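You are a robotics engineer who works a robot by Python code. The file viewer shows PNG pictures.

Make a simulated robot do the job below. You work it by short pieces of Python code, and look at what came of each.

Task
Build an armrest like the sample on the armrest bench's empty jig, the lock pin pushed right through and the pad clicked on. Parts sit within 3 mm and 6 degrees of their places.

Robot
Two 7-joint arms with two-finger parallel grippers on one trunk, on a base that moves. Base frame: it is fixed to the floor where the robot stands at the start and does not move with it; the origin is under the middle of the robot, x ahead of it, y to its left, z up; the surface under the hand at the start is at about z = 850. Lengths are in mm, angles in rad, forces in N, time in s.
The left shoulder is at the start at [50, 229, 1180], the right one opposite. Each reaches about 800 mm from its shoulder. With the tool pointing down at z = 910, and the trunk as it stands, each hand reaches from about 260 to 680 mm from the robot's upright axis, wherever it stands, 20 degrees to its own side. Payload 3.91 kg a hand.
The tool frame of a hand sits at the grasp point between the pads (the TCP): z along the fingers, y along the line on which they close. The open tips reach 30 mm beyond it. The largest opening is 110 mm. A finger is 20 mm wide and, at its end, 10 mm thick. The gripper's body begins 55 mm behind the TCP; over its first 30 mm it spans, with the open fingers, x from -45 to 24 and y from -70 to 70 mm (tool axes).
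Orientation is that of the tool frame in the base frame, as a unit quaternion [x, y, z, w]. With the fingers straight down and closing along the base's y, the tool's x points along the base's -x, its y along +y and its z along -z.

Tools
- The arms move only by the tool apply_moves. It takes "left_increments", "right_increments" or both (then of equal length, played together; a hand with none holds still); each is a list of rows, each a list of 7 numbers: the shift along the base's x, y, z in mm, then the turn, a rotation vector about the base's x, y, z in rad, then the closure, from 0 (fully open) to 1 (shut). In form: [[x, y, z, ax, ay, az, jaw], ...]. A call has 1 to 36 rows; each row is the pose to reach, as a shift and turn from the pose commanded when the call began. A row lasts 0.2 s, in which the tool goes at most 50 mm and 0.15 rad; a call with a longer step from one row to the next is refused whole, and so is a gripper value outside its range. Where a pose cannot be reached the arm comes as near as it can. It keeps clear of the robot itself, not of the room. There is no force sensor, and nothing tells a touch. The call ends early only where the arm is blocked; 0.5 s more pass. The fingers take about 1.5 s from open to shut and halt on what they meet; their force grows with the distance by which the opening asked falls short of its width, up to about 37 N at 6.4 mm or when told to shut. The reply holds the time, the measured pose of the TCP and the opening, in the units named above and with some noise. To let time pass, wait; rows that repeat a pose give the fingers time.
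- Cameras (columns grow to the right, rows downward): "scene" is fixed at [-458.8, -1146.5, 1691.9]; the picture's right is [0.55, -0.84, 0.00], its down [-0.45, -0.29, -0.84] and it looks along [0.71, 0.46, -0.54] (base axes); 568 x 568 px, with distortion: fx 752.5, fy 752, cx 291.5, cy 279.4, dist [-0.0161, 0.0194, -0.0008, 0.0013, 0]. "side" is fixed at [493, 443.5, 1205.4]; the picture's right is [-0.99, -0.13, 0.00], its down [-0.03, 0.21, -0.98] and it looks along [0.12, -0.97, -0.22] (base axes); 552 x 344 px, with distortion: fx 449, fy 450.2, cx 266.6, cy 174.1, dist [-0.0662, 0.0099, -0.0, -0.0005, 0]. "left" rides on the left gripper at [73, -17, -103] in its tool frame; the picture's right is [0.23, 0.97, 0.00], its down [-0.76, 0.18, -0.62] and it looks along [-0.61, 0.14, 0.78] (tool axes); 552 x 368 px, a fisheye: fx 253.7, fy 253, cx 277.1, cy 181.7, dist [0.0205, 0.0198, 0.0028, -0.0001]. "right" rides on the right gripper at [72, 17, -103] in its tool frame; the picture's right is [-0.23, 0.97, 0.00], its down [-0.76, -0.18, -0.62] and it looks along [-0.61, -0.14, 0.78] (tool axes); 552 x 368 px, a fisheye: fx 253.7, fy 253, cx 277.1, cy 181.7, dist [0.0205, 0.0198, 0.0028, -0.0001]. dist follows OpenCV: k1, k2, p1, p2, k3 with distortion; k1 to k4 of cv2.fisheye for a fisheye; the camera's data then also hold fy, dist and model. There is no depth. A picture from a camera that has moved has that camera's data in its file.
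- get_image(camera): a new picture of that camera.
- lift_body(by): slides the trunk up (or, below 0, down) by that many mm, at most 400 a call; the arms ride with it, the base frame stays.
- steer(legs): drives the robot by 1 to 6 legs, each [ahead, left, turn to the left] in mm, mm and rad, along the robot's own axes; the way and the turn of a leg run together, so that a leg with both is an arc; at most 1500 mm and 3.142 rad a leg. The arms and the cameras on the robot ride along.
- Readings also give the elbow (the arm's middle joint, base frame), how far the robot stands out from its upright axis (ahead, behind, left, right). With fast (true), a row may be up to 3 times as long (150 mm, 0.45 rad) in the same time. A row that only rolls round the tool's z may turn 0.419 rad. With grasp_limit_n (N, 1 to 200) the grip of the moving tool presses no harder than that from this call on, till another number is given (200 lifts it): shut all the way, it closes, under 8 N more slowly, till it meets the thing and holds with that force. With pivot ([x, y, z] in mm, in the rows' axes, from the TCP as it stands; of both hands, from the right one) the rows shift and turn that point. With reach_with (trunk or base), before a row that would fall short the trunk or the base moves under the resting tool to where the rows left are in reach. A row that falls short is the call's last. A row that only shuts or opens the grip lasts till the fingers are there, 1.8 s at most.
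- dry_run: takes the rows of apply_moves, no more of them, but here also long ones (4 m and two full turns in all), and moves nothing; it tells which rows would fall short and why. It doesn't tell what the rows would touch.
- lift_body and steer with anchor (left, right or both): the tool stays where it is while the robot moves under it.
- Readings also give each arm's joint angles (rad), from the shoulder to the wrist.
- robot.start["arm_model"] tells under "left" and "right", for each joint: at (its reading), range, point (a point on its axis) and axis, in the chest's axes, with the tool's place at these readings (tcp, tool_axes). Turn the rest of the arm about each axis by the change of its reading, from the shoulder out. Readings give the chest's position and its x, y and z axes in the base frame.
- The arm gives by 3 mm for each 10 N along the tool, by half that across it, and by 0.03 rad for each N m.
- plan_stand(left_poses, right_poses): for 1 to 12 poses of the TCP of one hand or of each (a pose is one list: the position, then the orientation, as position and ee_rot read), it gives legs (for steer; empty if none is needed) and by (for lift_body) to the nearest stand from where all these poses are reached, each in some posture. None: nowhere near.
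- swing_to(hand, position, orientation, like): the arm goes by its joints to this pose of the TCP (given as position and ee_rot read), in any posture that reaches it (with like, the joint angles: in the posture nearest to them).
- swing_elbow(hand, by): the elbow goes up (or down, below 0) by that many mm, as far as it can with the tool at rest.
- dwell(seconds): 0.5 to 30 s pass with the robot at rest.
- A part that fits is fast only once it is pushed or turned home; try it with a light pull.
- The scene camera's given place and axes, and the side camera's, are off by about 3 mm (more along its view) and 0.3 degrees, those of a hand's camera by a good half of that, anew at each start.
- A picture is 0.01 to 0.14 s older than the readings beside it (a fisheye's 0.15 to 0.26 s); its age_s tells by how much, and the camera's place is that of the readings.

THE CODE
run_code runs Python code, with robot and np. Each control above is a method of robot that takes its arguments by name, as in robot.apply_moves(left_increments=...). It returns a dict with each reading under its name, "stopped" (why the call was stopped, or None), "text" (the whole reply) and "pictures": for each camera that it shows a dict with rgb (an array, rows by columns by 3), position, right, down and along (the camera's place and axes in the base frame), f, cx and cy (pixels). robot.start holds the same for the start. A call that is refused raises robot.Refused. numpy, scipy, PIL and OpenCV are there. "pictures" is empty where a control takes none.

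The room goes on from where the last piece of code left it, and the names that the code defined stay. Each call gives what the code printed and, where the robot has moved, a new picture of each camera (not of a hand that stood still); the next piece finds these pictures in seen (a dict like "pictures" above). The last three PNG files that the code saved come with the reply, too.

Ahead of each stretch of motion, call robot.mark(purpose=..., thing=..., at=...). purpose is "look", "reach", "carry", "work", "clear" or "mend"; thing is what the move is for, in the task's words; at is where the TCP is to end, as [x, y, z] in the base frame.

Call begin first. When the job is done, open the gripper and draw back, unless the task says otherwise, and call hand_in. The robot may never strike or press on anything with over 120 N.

Request:
begin()

```text
The code runs in /workdir/runs/start0.
t: 0.0
left_position: [417.3, -10.2, 1167.4]
left_ee_rot: [-0.001, 1.0, 0.0, -0.001]
left_opening: 109.8
left_joint angles: [2.049, 0.211, -1.606, 1.51, -1.107, 1.662, -1.827]
left_elbow: [323.2, 274.0, 1321.3]
right_position: [336.4, -474.5, 1174.2]
right_ee_rot: [0.0, 1.0, 0.0, 0.0]
right_opening: 109.9
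right_joint angles: [1.785, -0.168, 1.19, 1.761, 1.265, 1.927, 1.452]
right_elbow: [350.8, -195.4, 1252.0]
trunk travel left (down, up): [-400.0, 103.0]
robot x, y, heading: [0.3, 1.1, 0.0]
stands out: [462.0, 295.0, 330.0, 545.0]
chest position: [0.2, 0.0, 1180.8]
chest axes: [[1.0, 0.0, 0.0], [0.0, 1.0, 0.0], [0.0, 0.0, 1.0]]
at 0 s; pictures: scene, right, left, side
```

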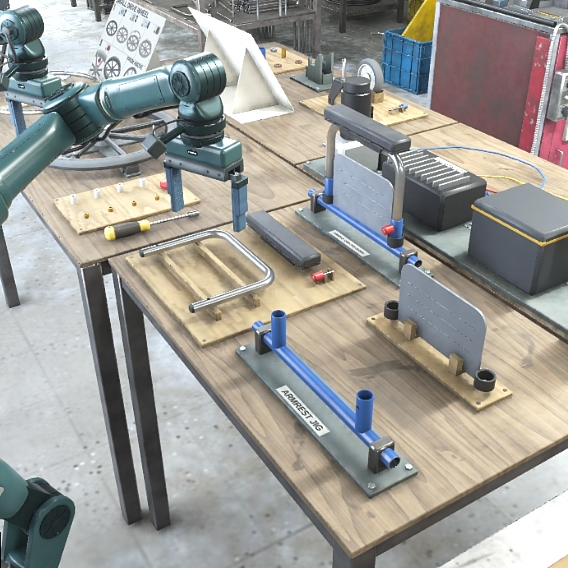

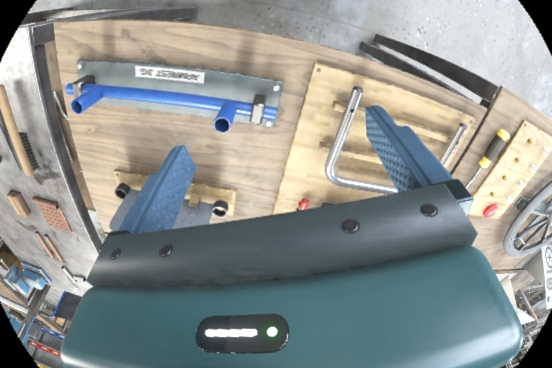

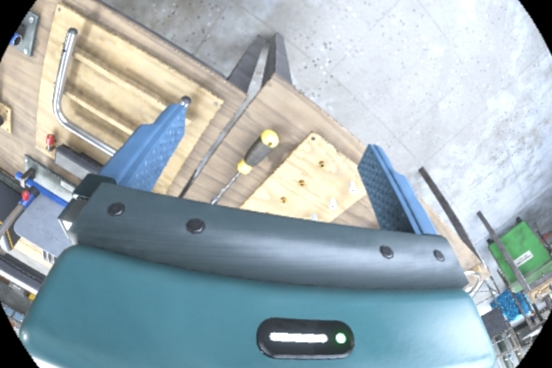

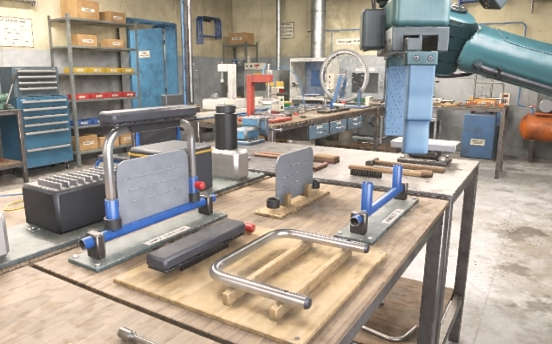

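```python
from PIL import Image
import cv2, os, json
print(robot.start.keys())
for k,v in robot.start['pictures'].items():
    print(k,{a:(b if a!='rgb' else b.shape) for a,b in v.items()})
print(robot.start['arm_model'])
def crop(p,box,s,name):
    im=Image.fromarray(p['rgb'].astype(np.uint8)).crop(box)
    im=im.resize((int(im.width*s),int(im.height*s)),Image.BICUBIC); im.save(name)
P=robot.start['pictures']
crop(P['scene'],(280,80,460,300),5,'a.png')
crop(P['scene'],(220,240,530,510),3.5,'b.png')
crop(P['side'],(50,90,260,290),5,'c.png')
```

```text
dict_keys(['stopped', 'text', 't', 'left_position', 'left_ee_rot', 'left_opening', 'left_joint angles', 'left_elbow', 'right_position', 'right_ee_rot', 'right_opening', 'right_joint angles', 'right_elbow', 'trunk travel left (down, up)', 'robot x, y, heading', 'stands out', 'chest position', 'chest axes', 'pictures', 'arm_model'])
scene {'position': array([ -458.8, -1146.5,  1691.9]), 'right': array([ 0.5488, -0.836 ,  0.    ]), 'down': array([-0.4475, -0.2938, -0.8447]), 'along': array([ 0.7061,  0.4635, -0.5353]), 'f': 752.5, 'cx': 291.5, 'cy': 279.4, 'fy': 752.0, 'dist': array([-0.0161,  0.0194, -0.0008,  0.0013,  0.    ]), 'model': 'radial', 'age_s': 0.092, 'rgb': (568, 568, 3)}
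right {'position': array([ 265. , -456.2, 1276.9]), 'right': array([ 2.280e-01,  9.737e-01, -9.000e-04]), 'down': array([ 0.7613, -0.1776,  0.6235]), 'along': array([ 0.6069, -0.1429, -0.7819]), 'f': 253.7, 'cx': 277.1, 'cy': 181.7, 'fy': 253.0, 'dist': array([ 0.0205,  0.0198,  0.0028, -0.0001]), 'model': 'fisheye', 'age_s': 0.216, 'rgb': (368, 552, 3)}
left {'position': array([ 344.5,  -26.5, 1269.6]), 'right': array([-2.286e-01,  9.735e-01, -5.000e-04]), 'down': array([0.7619, 0.1793, 0.6224]), 'along': array([ 0.6059,  0.1419, -0.7828]), 'f': 253.7, 'cx': 277.1, 'cy': 181.7, 'fy': 253.0, 'dist': array([ 0.0205,  0.0198,  0.0028, -0.0001]), 'model': 'fisheye', 'age_s': 0.154, 'rgb': (368, 552, 3)}
side {'position': array([ 493. ,  443.5, 1205.4]), 'right': array([-0.9921, -0.1252,  0.    ]), 'down': array([-0.027 ,  0.214 , -0.9765]), 'along': array([ 0.1223, -0.9688, -0.2157]), 'f': 449.0, 'cx': 266.6, 'cy': 174.1, 'fy': 450.2, 'dist': array([-0.0662,  0.0099, -0.    , -0.0005,  0.    ]), 'model': 'radial', 'age_s': 0.126, 'rgb': (344, 552, 3)}
{'left': {'at': [2.04919, 0.21066, -1.60623, 1.50954, -1.10724, 1.66225, -1.82788], 'range': [[-1.15192, 2.96706], [-0.40143, 2.56563], [-2.56563, 2.56563], [0.03491, 2.51327], [-2.86234, 2.86234], [-2.00713, 2.00713], [-3.00197, 3.00197]], 'point': [[50.0, 164.6, 0.0], [50.0, 229.0, 0.0], [130.7, 248.4, 41.9], [323.1, 274.3, 140.9], [364.7, 187.2, 158.6], [416.6, -9.1, 177.4], [416.6, -9.2, 122.4]], 'axis': [[0.0, -1.0, 0.0], [-0.4604, 0.0, 0.8877], [-0.8681, -0.2091, -0.4502], [0.4536, 0.0347, -0.8906], [-0.2546, 0.9626, -0.0922], [0.9668, 0.2557, 0.0003], [-0.0005, 0.0008, 1.0]], 'slides': [False, False, False, False, False, False, False], 'tcp': [416.7, -9.3, -12.6], 'tool_axes': [[-1.0, -0.0016, -0.0005], [-0.0016, 1.0, -0.0008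], [0.0005, -0.0008, -1.0]]}, 'right': {'at': [1.786, -0.16842, 1.19066, 1.76104, 1.26554, 1.92684, 1.45211], 'range': [[-1.15192, 2.96706], [-0.40143, 2.56563], [-2.56563, 2.56563], [0.03491, 2.51327], [-2.86234, 2.86234], [-2.00713, 2.00713], [-3.00197, 3.00197]], 'point': [[50.0, -164.6, 0.0], [50.0, -229.0, 0.0], [139.6, -213.4, 19.6], [350.0, -195.4, 73.2], [358.6, -284.9, 112.3], [336.0, -474.7, 183.5], [336.0, -474.7, 128.5]], 'axis': [[0.0, -1.0, 0.0], [0.2136, 0.0, -0.9769], [0.9631, 0.1676, 0.2106], [0.2591, -0.3658, -0.8939], [-0.1106, -0.9307, 0.3488], [0.993, -0.118, 0.0], [-0.0001, -0.0003, -1.0]], 'slides': [False, False, False, False, False, False, False], 'tcp': [336.0, -474.8, -6.5], 'tool_axes': [[-1.0, -0.0005, 0.0001], [-0.0005, 1.0, -0.0003], [-0.0001, -0.0003, -1.0]]}}
at 0 s; pictures: a.png, b.png, c.png
```

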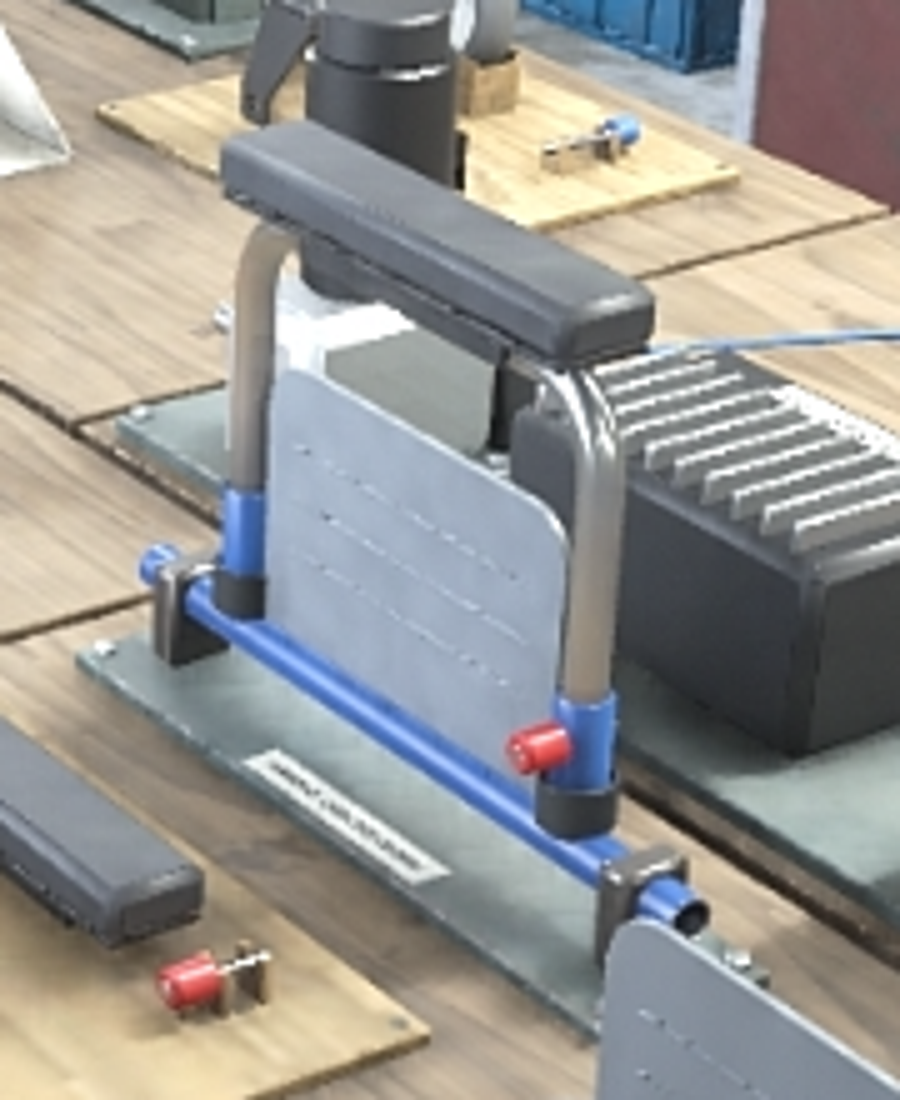

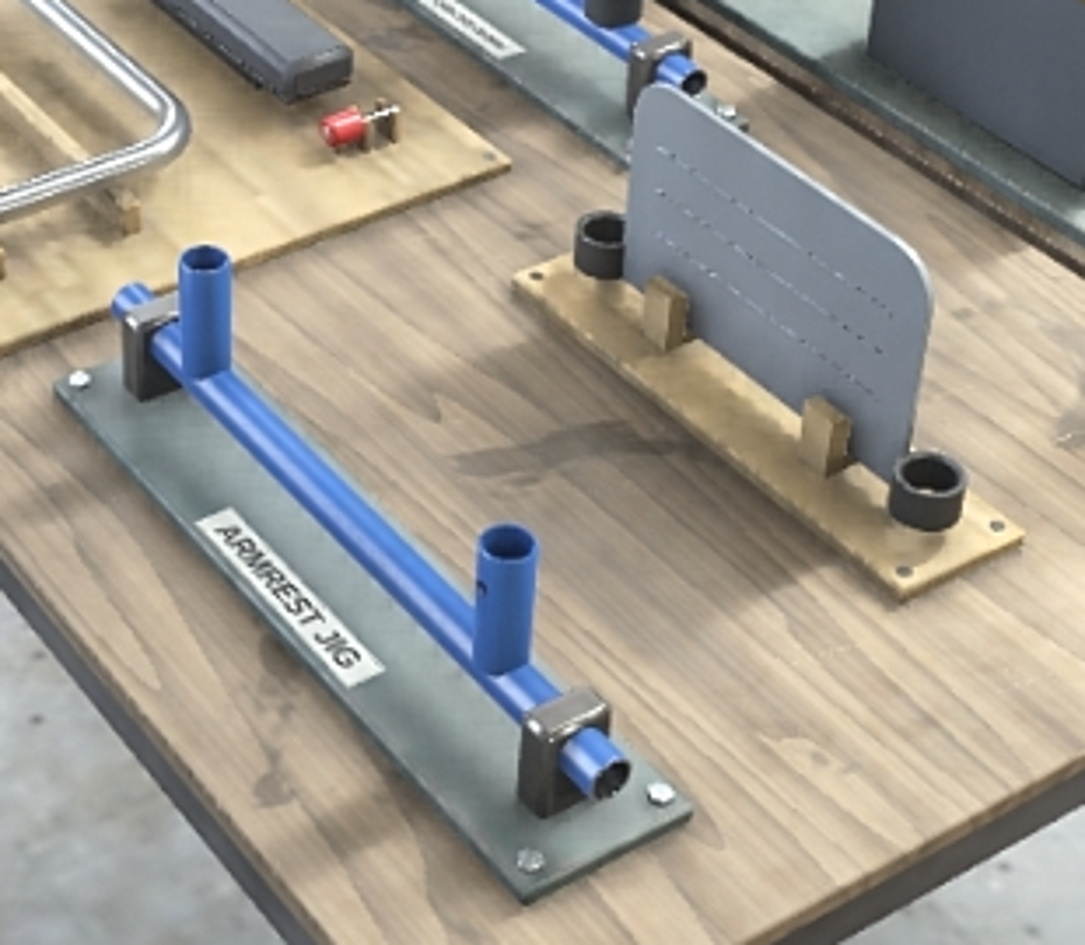

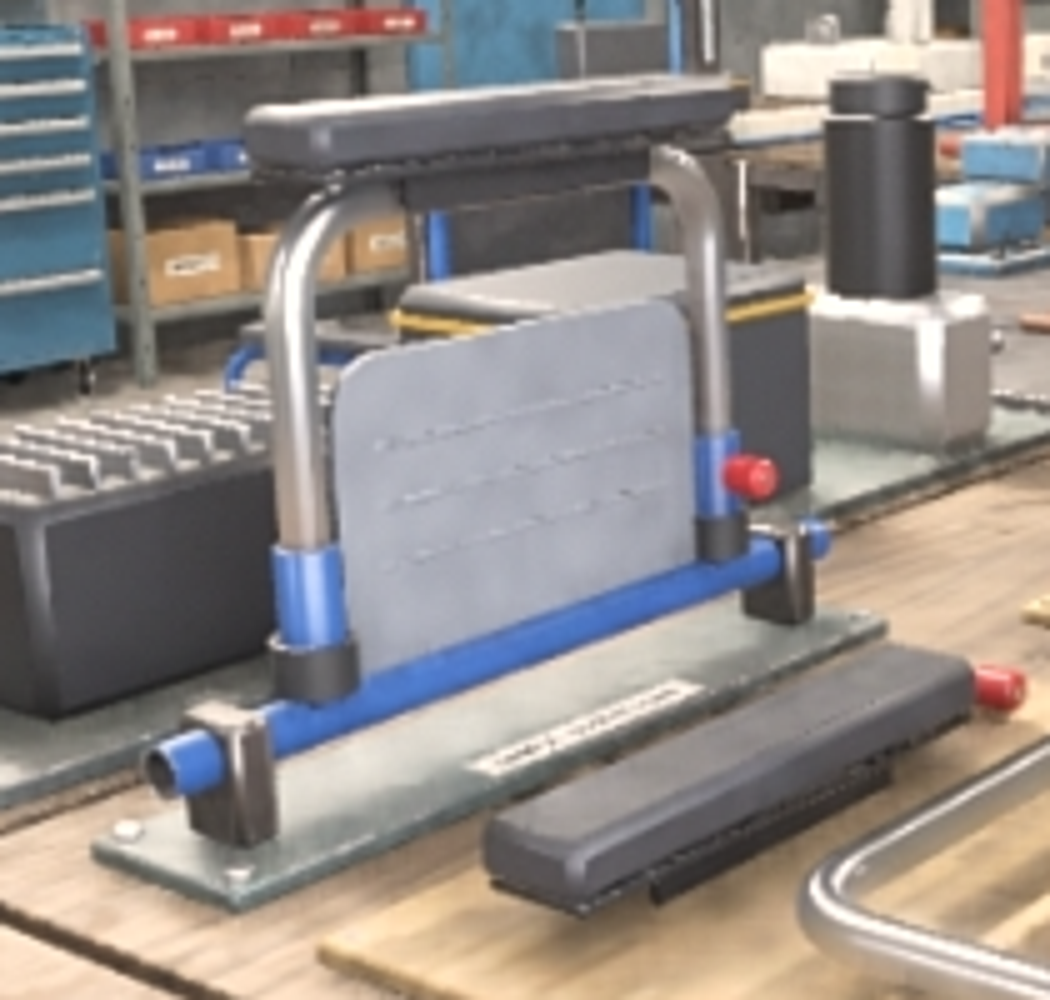

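```python
from scipy.spatial.transform import Rotation as Rot
from scipy.optimize import least_squares
from PIL import ImageDraw
def grab(cam,n=6):
    ims=[]
    for i in range(n):
        r=robot.get_image(camera=cam); p=r['pictures'][cam]; ims.append(p['rgb'].astype(np.float32))
        if i==0: ps=[]
        ps.append(p)
    q=dict(p); q['rgb']=np.mean(ims,0)
    for k in ['position','right','down','along']:
        q[k]=np.mean([x[k] for x in ps],0)
    q['reading']={k:v for k,v in r.items() if k not in('pictures','text')}
    return q
def Rm(p):
    M=np.array([p['right'],p['down'],p['along']],float)
    u,s,vt=np.linalg.svd(M); return u@vt
def proj(p,X):
    X=np.atleast_2d(np.array(X,float)); c=(X-p['position'])@Rm(p).T
    d=p['dist']
    if p['model']=='fisheye':
        r=np.hypot(c[:,0],c[:,1]); th=np.arctan2(r,c[:,2])
        td=th*(1+d[0]*th**2+d[1]*th**4+d[2]*th**6+d[3]*th**8)
        s=td/np.maximum(r,1e-9); x=c[:,0]*s; y=c[:,1]*s
    else:
        a=c[:,0]/c[:,2]; b=c[:,1]/c[:,2]; r2=a*a+b*b
        k=1+d[0]*r2+d[1]*r2**2+d[4]*r2**3
        x=a*k+2*d[2]*a*b+d[3]*(r2+2*a*a); y=b*k+d[2]*(r2+2*b*b)+2*d[3]*a*b
    return np.c_[p['f']*x+p['cx'],p['fy']*y+p['cy']]
def ray(p,uv):
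    K=np.array([[p['f'],0,p['cx']],[0,p['fy'],p['cy']],[0,0,1.]]); d=np.array(p['dist'],float)
    if p['model']=='fisheye':
        x=(uv[0]-p['cx'])/p['f']; y=(uv[1]-p['cy'])/p['fy']; td=np.hypot(x,y); th=td
        for i in range(20):
            f=th*(1+d[0]*th**2+d[1]*th**4+d[2]*th**6+d[3]*th**8)-td
            th-=f/(1+3*d[0]*th**2+5*d[1]*th**4+7*d[2]*th**6+9*d[3]*th**8)
        v=np.array([x/max(td,1e-9)*np.sin(th),y/max(td,1e-9)*np.sin(th),np.cos(th)])
    else:
        u=cv2.undistortPoints(np.array([[uv]],float),K,d)[0,0]; v=np.array([u[0],u[1],1])
    v=Rm(p).T@v; return v/np.linalg.norm(v)
def atz(p,uv,z):
    v=ray(p,uv); return p['position']+v*(z-p['position'][2])/v[2]
def tri(obs):
    A=np.zeros((3,3));b=np.zeros(3)
    for p,uv in obs:
        v=ray(p,uv); M=np.eye(3)-np.outer(v,v); A+=M; b+=M@p['position']
    X=np.linalg.solve(A,b)
    return X,[np.round(proj(p,X)[0]-uv,1) for p,uv in obs]
def view(p,box,s,name,pts=None,lines=None,grid=10,gamma=1):
    x0,y0,x1,y1=box
    a=np.clip(p['rgb'],0,255).astype(np.float32)
    if gamma!=1: a=255*(a/255)**gamma
    M=np.array([[s,0,(-x0+0.5)*s-0.5],[0,s,(-y0+0.5)*s-0.5]],float)
    im=cv2.warpAffine(a,M,(int((x1-x0)*s),int((y1-y0)*s)),flags=cv2.INTER_CUBIC)
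    im=Image.fromarray(np.clip(im,0,255).astype(np.uint8)); D=ImageDraw.Draw(im)
    T=lambda u,v:((u-x0+0.5)*s-0.5,(v-y0+0.5)*s-0.5)
    if grid:
        for u in range((x0//grid+1)*grid,x1,grid):
            X,_=T(u,0); D.line([(X,0),(X,8)],fill=(255,255,0)); D.text((X+2,8),str(u),fill=(255,255,0))
            for v in range((y0//grid+1)*grid,y1,grid):
                X,Y=T(u,v); D.rectangle([X-0.5,Y-0.5,X+0.5,Y+0.5],fill=(255,255,0))
        for v in range((y0//grid+1)*grid,y1,grid):
            _,Y=T(0,v); D.line([(0,Y),(8,Y)],fill=(255,255,0)); D.text((10,Y-5),str(v),fill=(255,255,0))
    if pts is not None:
        for u,v in proj(p,pts):
            X,Y=T(u,v); D.line([(X-4,Y),(X+4,Y)],fill=(0,255,0)); D.line([(X,Y-4),(X,Y+4)],fill=(0,255,0))
    if lines is not None:
        for L in lines:
            D.line([T(u,v) for u,v in proj(p,L)],fill=(255,0,255),width=1)
    if name: im.save(name)
    return im
np.set_printoptions(precision=2,suppress=True,linewidth=150)
S0=grab('scene',10); D0=grab('side',10); R0=grab('right',10); L0=grab('left',10)
print(S0['reading'])
view(S0,(110,190,380,360),4,'a.png')
view(D0,(130,190,400,344),4,'b.png')
view(R0,(40,30,300,240),4,'c.png')
```

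```text
{'stopped': None, 'taken': ''}
at 0 s; pictures: a.png, b.png, c.png
```

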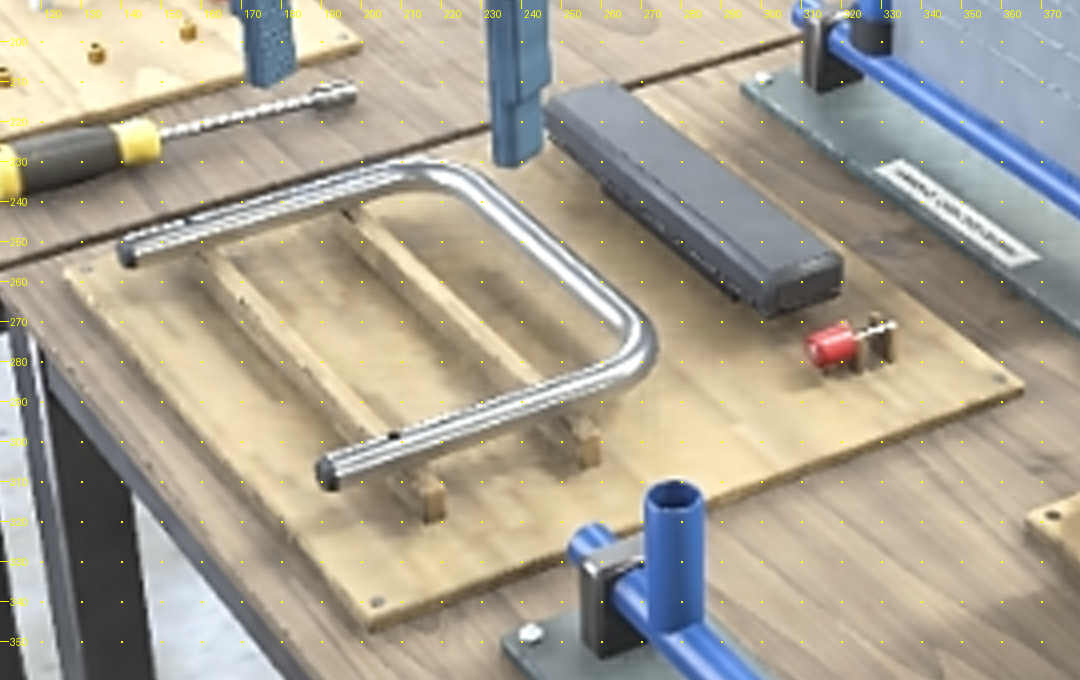

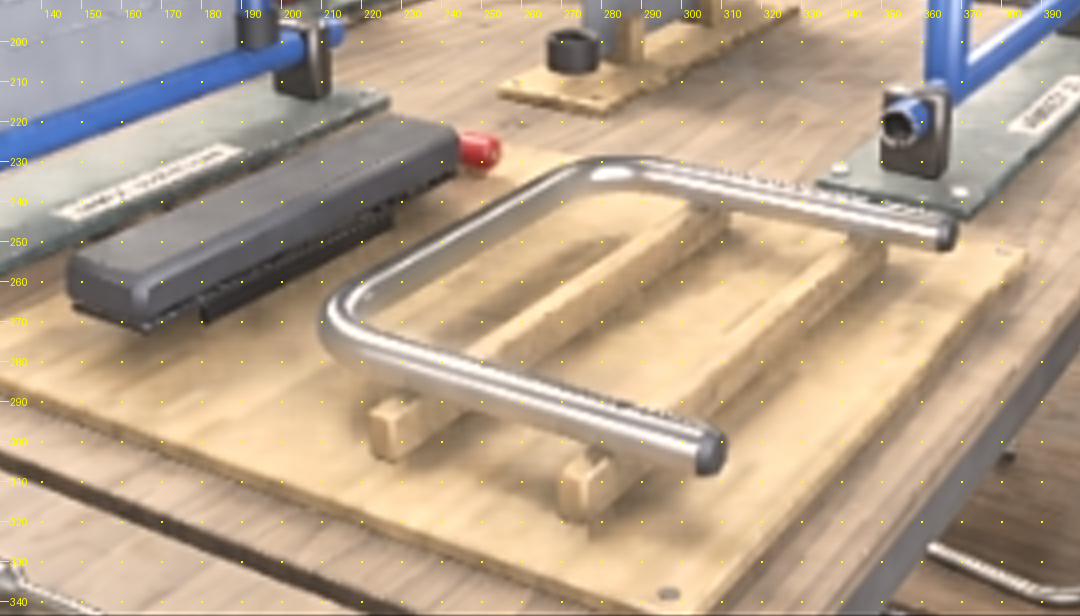

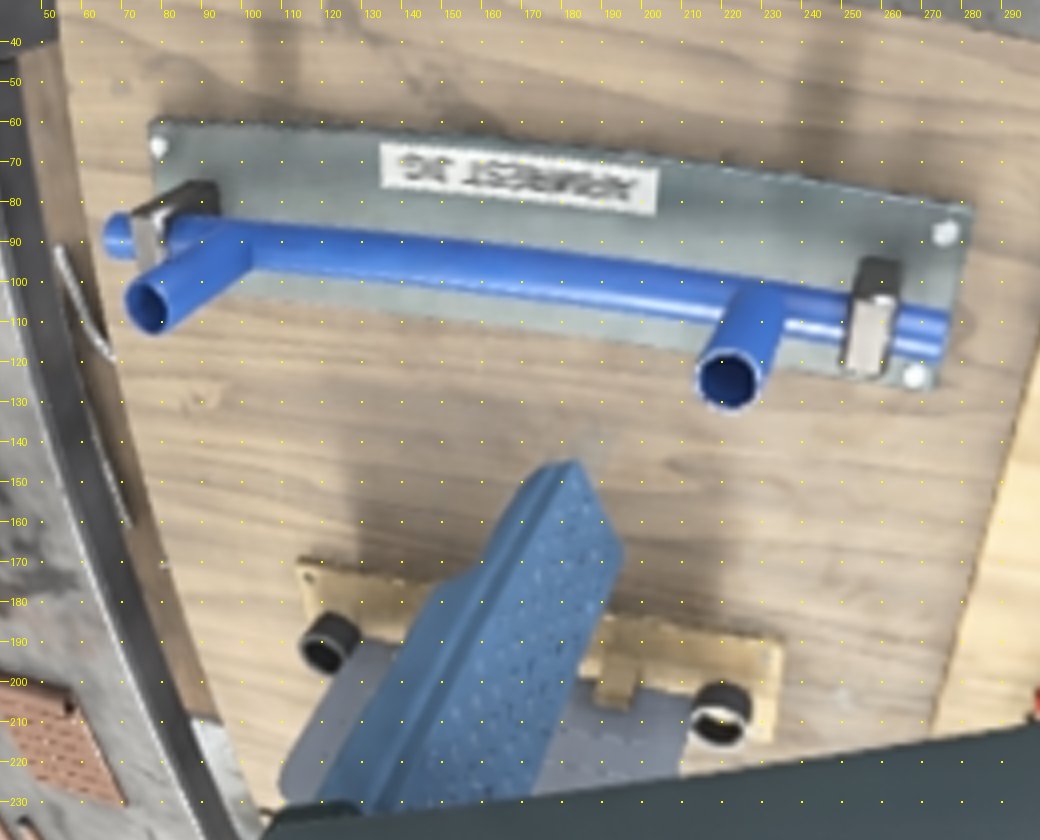

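```python
view(S0,(225,295,425,505),5,'a.png')
view(S0,(360,255,520,420),6,'b.png')
view(D0,(245,135,425,255),6,'c.png')
```

```text
at 0 s; pictures: a.png, b.png, c.png
```

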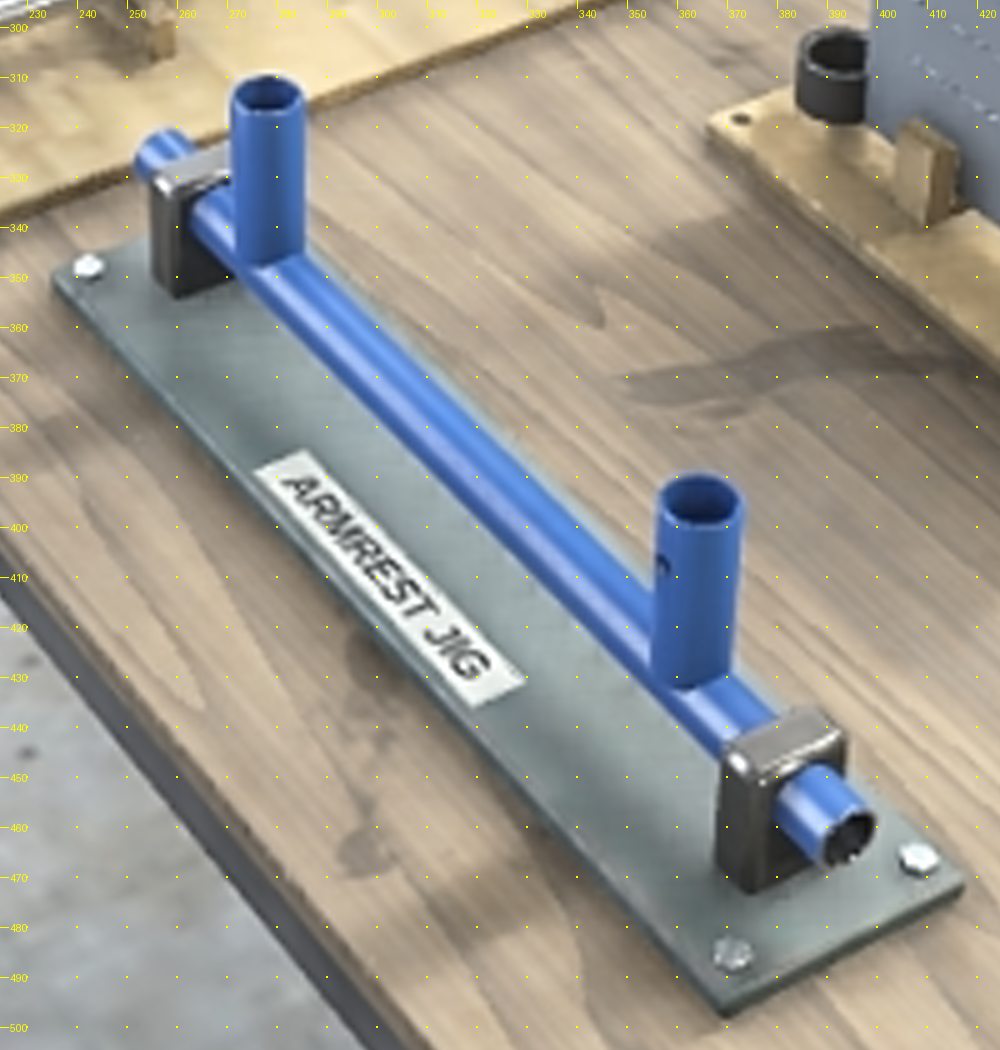

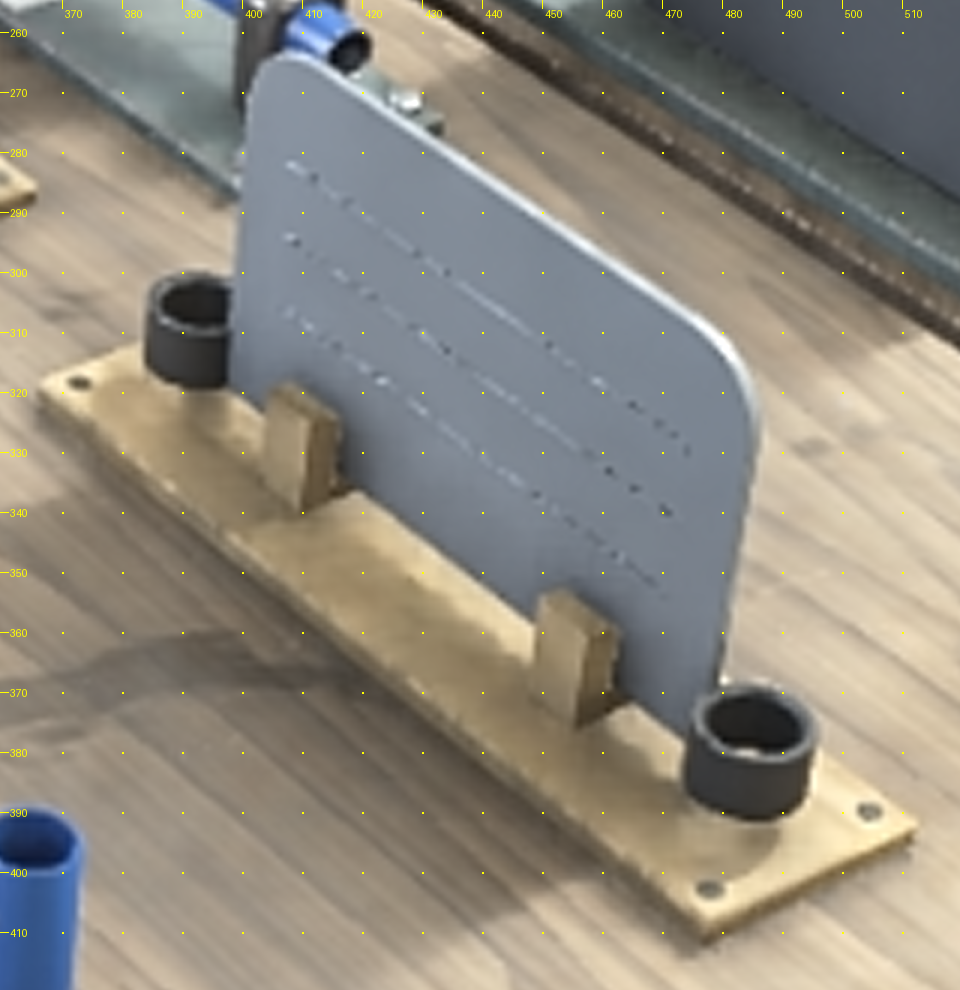

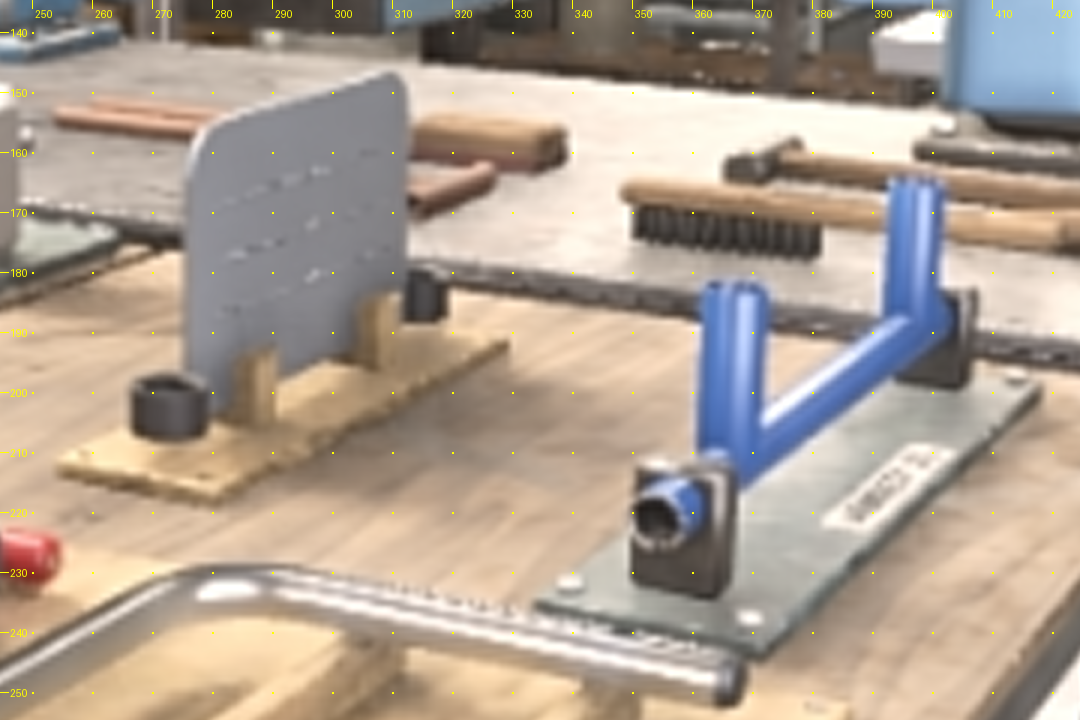

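```python
view(R0,(285,50,505,230),5,'a.png')
view(L0,(0,0,230,240),4.5,'b.png')
view(S0,(290,95,440,295),5.5,'c.png')
```

```text
at 0 s; pictures: a.png, b.png, c.png
```

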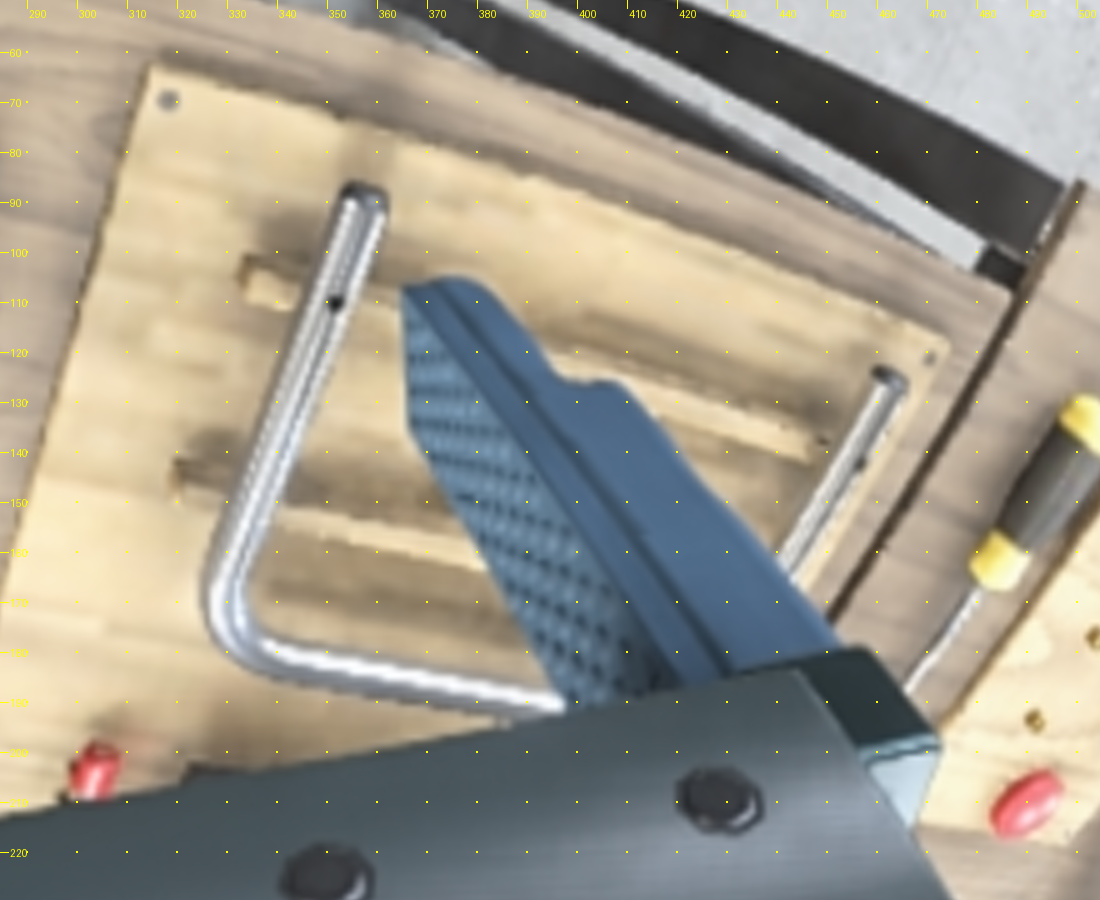

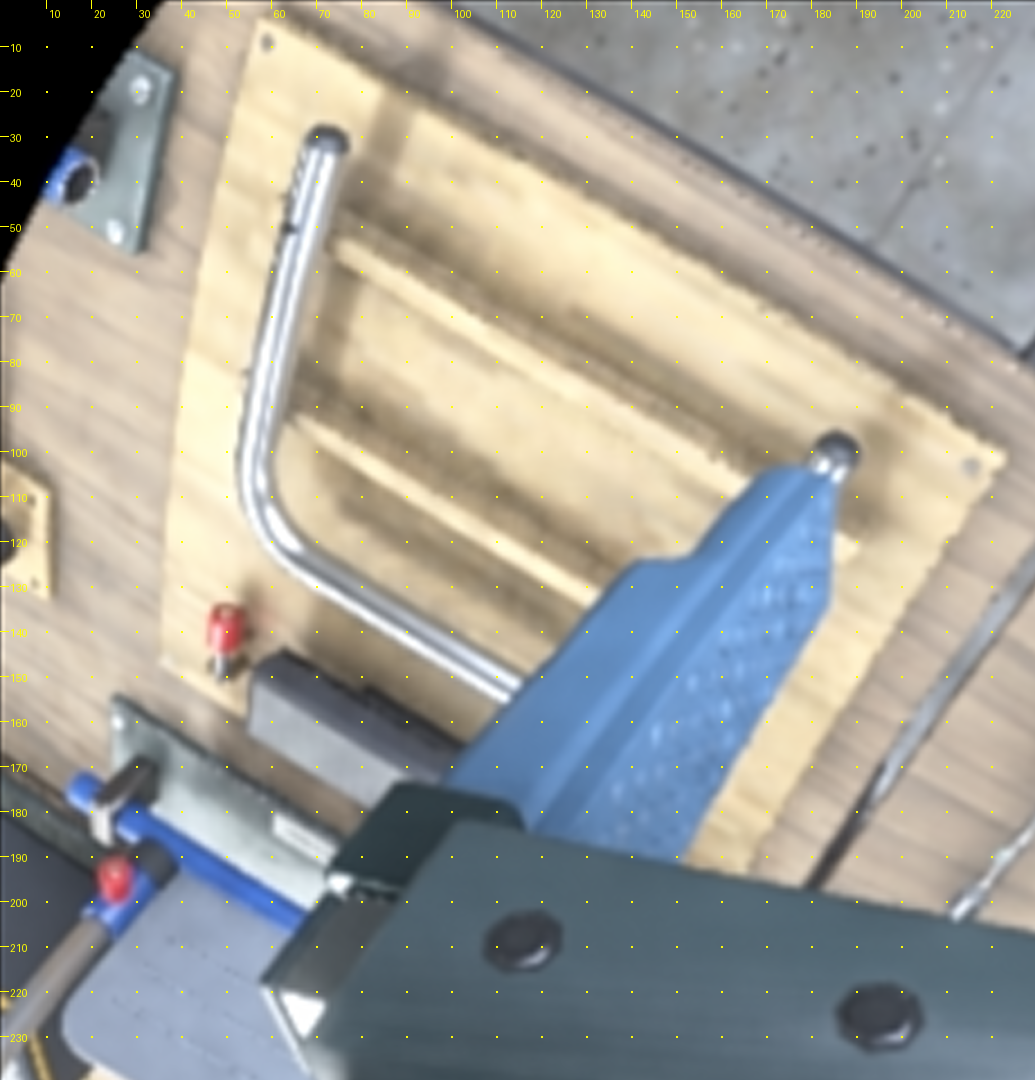

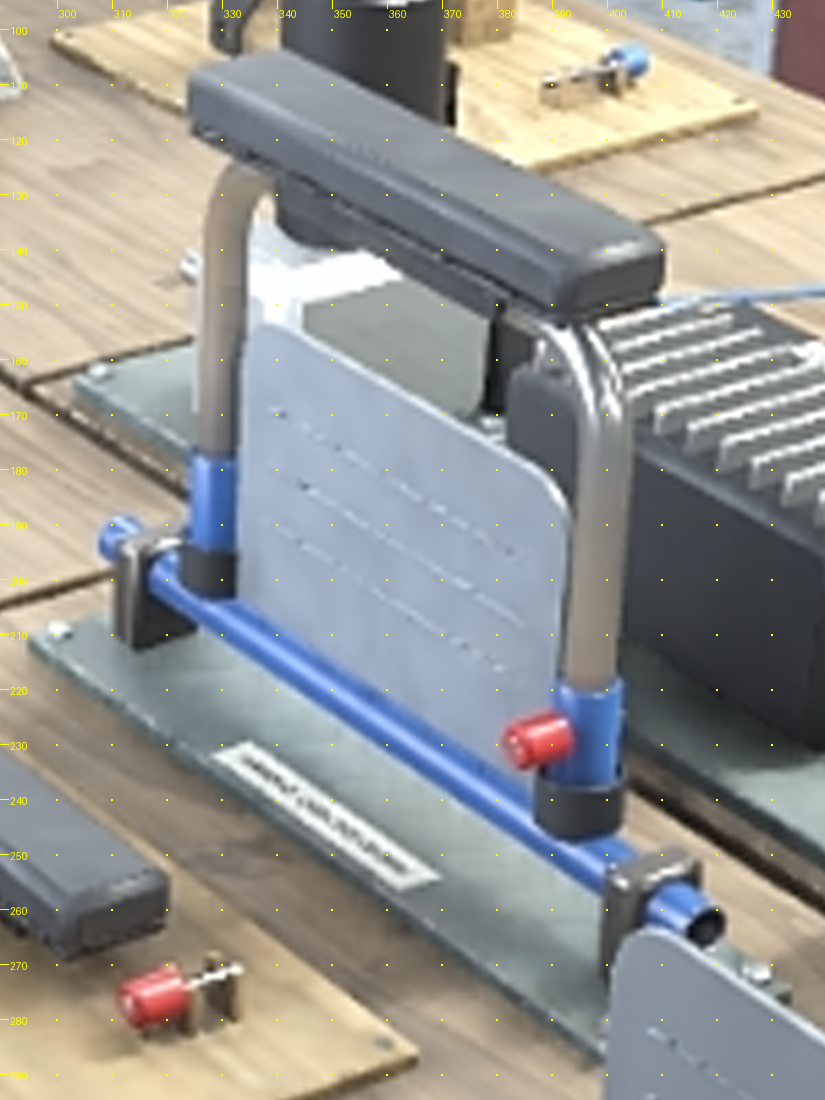

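```python
cams={'S':S0,'D':D0,'R':R0,'L':L0}
obs={
'sockA':{'S':(278.2,313.6),'D':(367.1,182.4),'R':(221.6,124.6)},
'sockB':{'S':(364.6,394.6),'D':(397.4,164.6),'R':(76.4,106.6)},
'bolt1':{'S':(242.2,347.8),'D':(369.6,237.4),'R':(275.9,87.6),'L':(30.7,19.6)},
'bolt2':{'S':(370.8,485.2),'D':(413.9,197.1),'R':(79.1,66.1)},
'bolt4':{'D':(339.4,231.6),'R':(268.1,123.4),'L':(25.2,51.2)},
'endA':{'D':(354.1,221.3),'L':(16.7,40.3)},
'b1':{'S':(203.9,339.9),'R':(318.2,69.6),'L':(58.9,8.9),'D':(380.4,252.6)},
'b2':{'S':(130.9,256.6),'R':(470.4,121.0),'L':(215.4,103.4),'D':(296.6,338.1)},
'h1':{'S':(208.1,298.6),'R':(351.8,110.2),'L':(63.8,50.5)},
'h2':{'S':(156.1,244.9),'R':(456.6,142.4),'D':(285.1,290.6)},
'ringA':{'S':(392.4,304.8),'D':(272.6,198.4),'R':(219.4,210.4)},
'ringB':{'S':(485.4,374.8),'R':(120.4,192.4)},
'gs1':{'S':(372.8,318.5),'R':(230.4,192.8),'D':(278.2,214.0)},
'gs2':{'S':(477.9,402.8),'R':(116.6,173.8)},
}
for k,o in obs.items():
    print(k,*tri([(cams[c],uv) for c,uv in o.items()]))
def pert(p,d):
    q=dict(p); R=Rot.from_rotvec(d[3:]).as_matrix()
    q['position']=p['position']+d[:3]
    for k in['right','down','along']: q[k]=R@p[k]
    return q
def BA(cams,obs,sig):
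    names=list(obs); cn=list(cams)
    X0=np.array([tri([(cams[c],uv) for c,uv in obs[k].items()])[0] for k in names])
    def f(x):
        cs={c:pert(cams[c],x[6*i:6*i+6]) for i,c in enumerate(cn)}; X=x[6*len(cn):].reshape(-1,3); r=[]
        for k,Xi in zip(names,X):
            for c,uv in obs[k].items(): r+=list((proj(cs[c],Xi)[0]-uv)/0.3)
        for i,c in enumerate(cn): r+=list(x[6*i:6*i+3]/sig[c][0])+list(x[6*i+3:6*i+6]/sig[c][1])
        return np.array(r)
    s=least_squares(f,np.r_[np.zeros(6*len(cn)),X0.ravel()],x_scale='jac',loss='soft_l1')
    x=s.x
    return {c:pert(cams[c],x[6*i:6*i+6]) for i,c in enumerate(cn)},dict(zip(names,x[6*len(cn):].reshape(-1,3))),{c:x[6*i:6*i+6] for i,c in enumerate(cn)}
sig={'S':(2.5,0.004),'D':(2.5,0.004),'R':(1.4,0.003),'L':(1.4,0.003)}
C,W,dd=BA(cams,obs,sig)
for c in dd: print(c,dd[c][:3],np.degrees(dd[c][3:]))
for k in W: print(k,W[k],[np.round(proj(C[c],W[k])[0]-uv,1) for c,uv in obs[k].items()])
for a,b in[('sockA','sockB'),('h1','h2'),('ringA','ringB'),('bolt1','bolt2'),('b2','b1')]:
    d=W[a]-W[b]; print(a,b,np.linalg.norm(d),np.degrees(np.arctan2(d[1],d[0])))
```

```text
sockA [ 390.76 -562.18  969.6 ] [array([-0. ,  0.6]), array([-0.1, -0.4]), array([0.5, 0.1])]
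sockB [ 290.89 -779.1   969.09] [array([-0.9,  0.4]), array([-0.4,  0.1]), array([-0.7,  0.3])]
bolt1 [ 388.31 -485.41  866.29] [array([0.3, 0.8]), array([-0.6, -0.2]), array([ 1.2, -0.8]), array([-0.9,  0.1])]
bolt2 [ 230.7  -828.32  866.42] [array([-0.8,  0.1]), array([-0.5,  0.1]), array([-0.6, -0.1])]
bolt4 [ 450.95 -516.04  864.43] [array([-0.2,  0.4]), array([ 0.3, -0.5]), array([-0.8,  0.3])]
endA [ 420.93 -492.98  898.16] [array([0., 0.]), array([-0. ,  0.1])]
b1 [ 372.73 -411.08  862.95] [array([0.8, 0.9]), array([ 1.3, -1. ]), array([-0.4,  0.7]), array([-0. , -0.5])]
b2 [519.01 -94.4  862.33] [array([1.8, 1.5]), array([ 1.9, -0.6]), array([0.1, 1.2]), array([ 0.9, -0.6])]
h1 [ 439.17 -371.    901.73] [array([0.8, 0.8]), array([ 1.7, -0.6]), array([-0.9,  0.4])]
h2 [ 540.64 -152.73  900.81] [array([1.9, 0.9]), array([ 2.1, -0.4]), array([ 0.4, -0.1])]
ringA [ 615.98 -666.23  895.18] [array([-0.2,  1.8]), array([ 0.6, -0.1]), array([0.7, 1.8])]
ringB [ 515.69 -884.95  894.75] [array([-1.5,  2.1]), array([-0.3,  1.8])]
gs1 [ 597.92 -637.42  863.4 ] [array([0.2, 1.7]), array([1.1, 1.5]), array([ 0.8, -0.3])]
gs2 [ 481.05 -890.69  864.11] [array([-1.1,  1.3]), array([-0.2,  1.2])]
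S [ 1.24 -1.56 -0.2 ] [ 0.07  0.39 -0.31]
D [ 0.45 -1.94 -2.58] [0.13 0.1  0.09]
R [-2.32  0.23  0.74] [-0.09 -0.13  0.17]
L [ 0.83  0.76 -0.03] [ 0.07 -0.16 -0.09]
sockA [ 392.27 -565.34  963.48] [array([-0.3,  0.1]), array([-0.1,  0. ]), array([-0.1,  0.1])]
sockB [ 291.   -784.26  963.85] [array([ 0.1, -0. ]), array([ 0.1, -0. ]), array([ 0., -0.])]
bolt1 [ 389.69 -488.09  860.63] [array([ 0., -0.]), array([-0.7,  0. ]), array([ 0. , -0.2]), array([-0.2, -0.1])]
bolt2 [ 230.17 -833.04  860.84] [array([ 0.3, -0.2]), array([0.1, 0.1]), array([ 0.1, -0.4])]
bolt4 [ 452.47 -517.17  860.68] [array([-0.2,  0. ]), array([ 0. , -0.2]), array([-0.2,  0. ])]
endA [ 422.6  -498.06  892.64] [array([-0.2, -0.1]), array([ 0.1, -0.2])]
b1 [ 373.74 -413.01  857.77] [array([ 0., -0.]), array([-0.1, -0.2]), array([0.1, 0.3]), array([ 0. , -0.2])]
b2 [520.72 -94.6  858.13] [array([-0. ,  0.2]), array([0. , 0.1]), array([-0. ,  0.1]), array([ 0.1, -0. ])]
h1 [ 441.04 -372.57  896.2 ] [array([-0.1, -0.2]), array([-0.2,  0. ]), array([ 0.1, -0. ])]
h2 [ 541.86 -153.5   896.59] [array([ 0.1, -0.4]), array([-0.1, -0.1]), array([0.1, 0.1])]
ringA [ 619.22 -670.4   888.36] [array([-0.1,  0.1]), array([0.1, 0.1]), array([0. , 0.5])]
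ringB [ 518.28 -890.94  888.5 ] [array([-0.1,  0.2]), array([-0. ,  0.8])]
gs1 [ 600.57 -641.06  856.56] [array([0.1, 0.2]), array([0.4, 0.4]), array([ 0.4, -0. ])]
gs2 [ 482.45 -896.38  857.45] [array([ 0., -0.]), array([ 0. , -0.1])]
sockA sockB 241.2078512626515 65.1750089367311
h1 h2 241.161047703935 -114.71312810388007
ringA ringB 242.54394196811677 65.4075776713066
bolt1 bolt2 380.0447431840881 65.18234973073362
b2 b1 350.6987433123744 65.22098896792149
at 0 s; pictures: none, as the robot has not moved
```

```python
ang=np.radians(65.2); U=np.array([np.cos(ang),np.sin(ang),0]); N=np.array([U[1],-U[0],0]); Z=np.array([0,0,1.])
B=np.array([N,U,Z]).T   # bench (n,u,z) -> base
w=lambda *a: (np.array(a[0] if len(a)==1 else a,float))@B.T
b=lambda X: np.array(X,float)@B
for k in W: print(k,b(W[k]))
S,D=C['S'],C['D']
view(D,(90,95,215,245),7.5,'a.png',gamma=0.8)
view(D,(140,210,265,280),9,'b.png',gamma=0.7)
view(S,(240,203,345,290),10,'c.png',gamma=0.8)
```

```text
sockA [ 593.23 -348.67  963.48]
sockB [ 593.13 -589.87  963.85]
bolt1 [ 558.48 -279.63  860.63]
bolt2 [ 558.37 -659.67  860.84]
bolt4 [ 627.67 -279.69  860.68]
endA [ 592.54 -274.87  892.64]
b1 [ 512.51 -218.16  857.77]
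b2 [512.38 132.54 858.13]
h1 [ 556.64 -153.21  896.2 ]
h2 [556.28  87.95 896.59]
ringA [ 843.31 -348.84  888.36]
ringB [ 844.19 -591.38  888.5 ]
gs1 [ 814.08 -330.03  856.56]
gs2 [ 813.94 -611.35  857.45]
at 0 s; pictures: a.png, b.png, c.png
```

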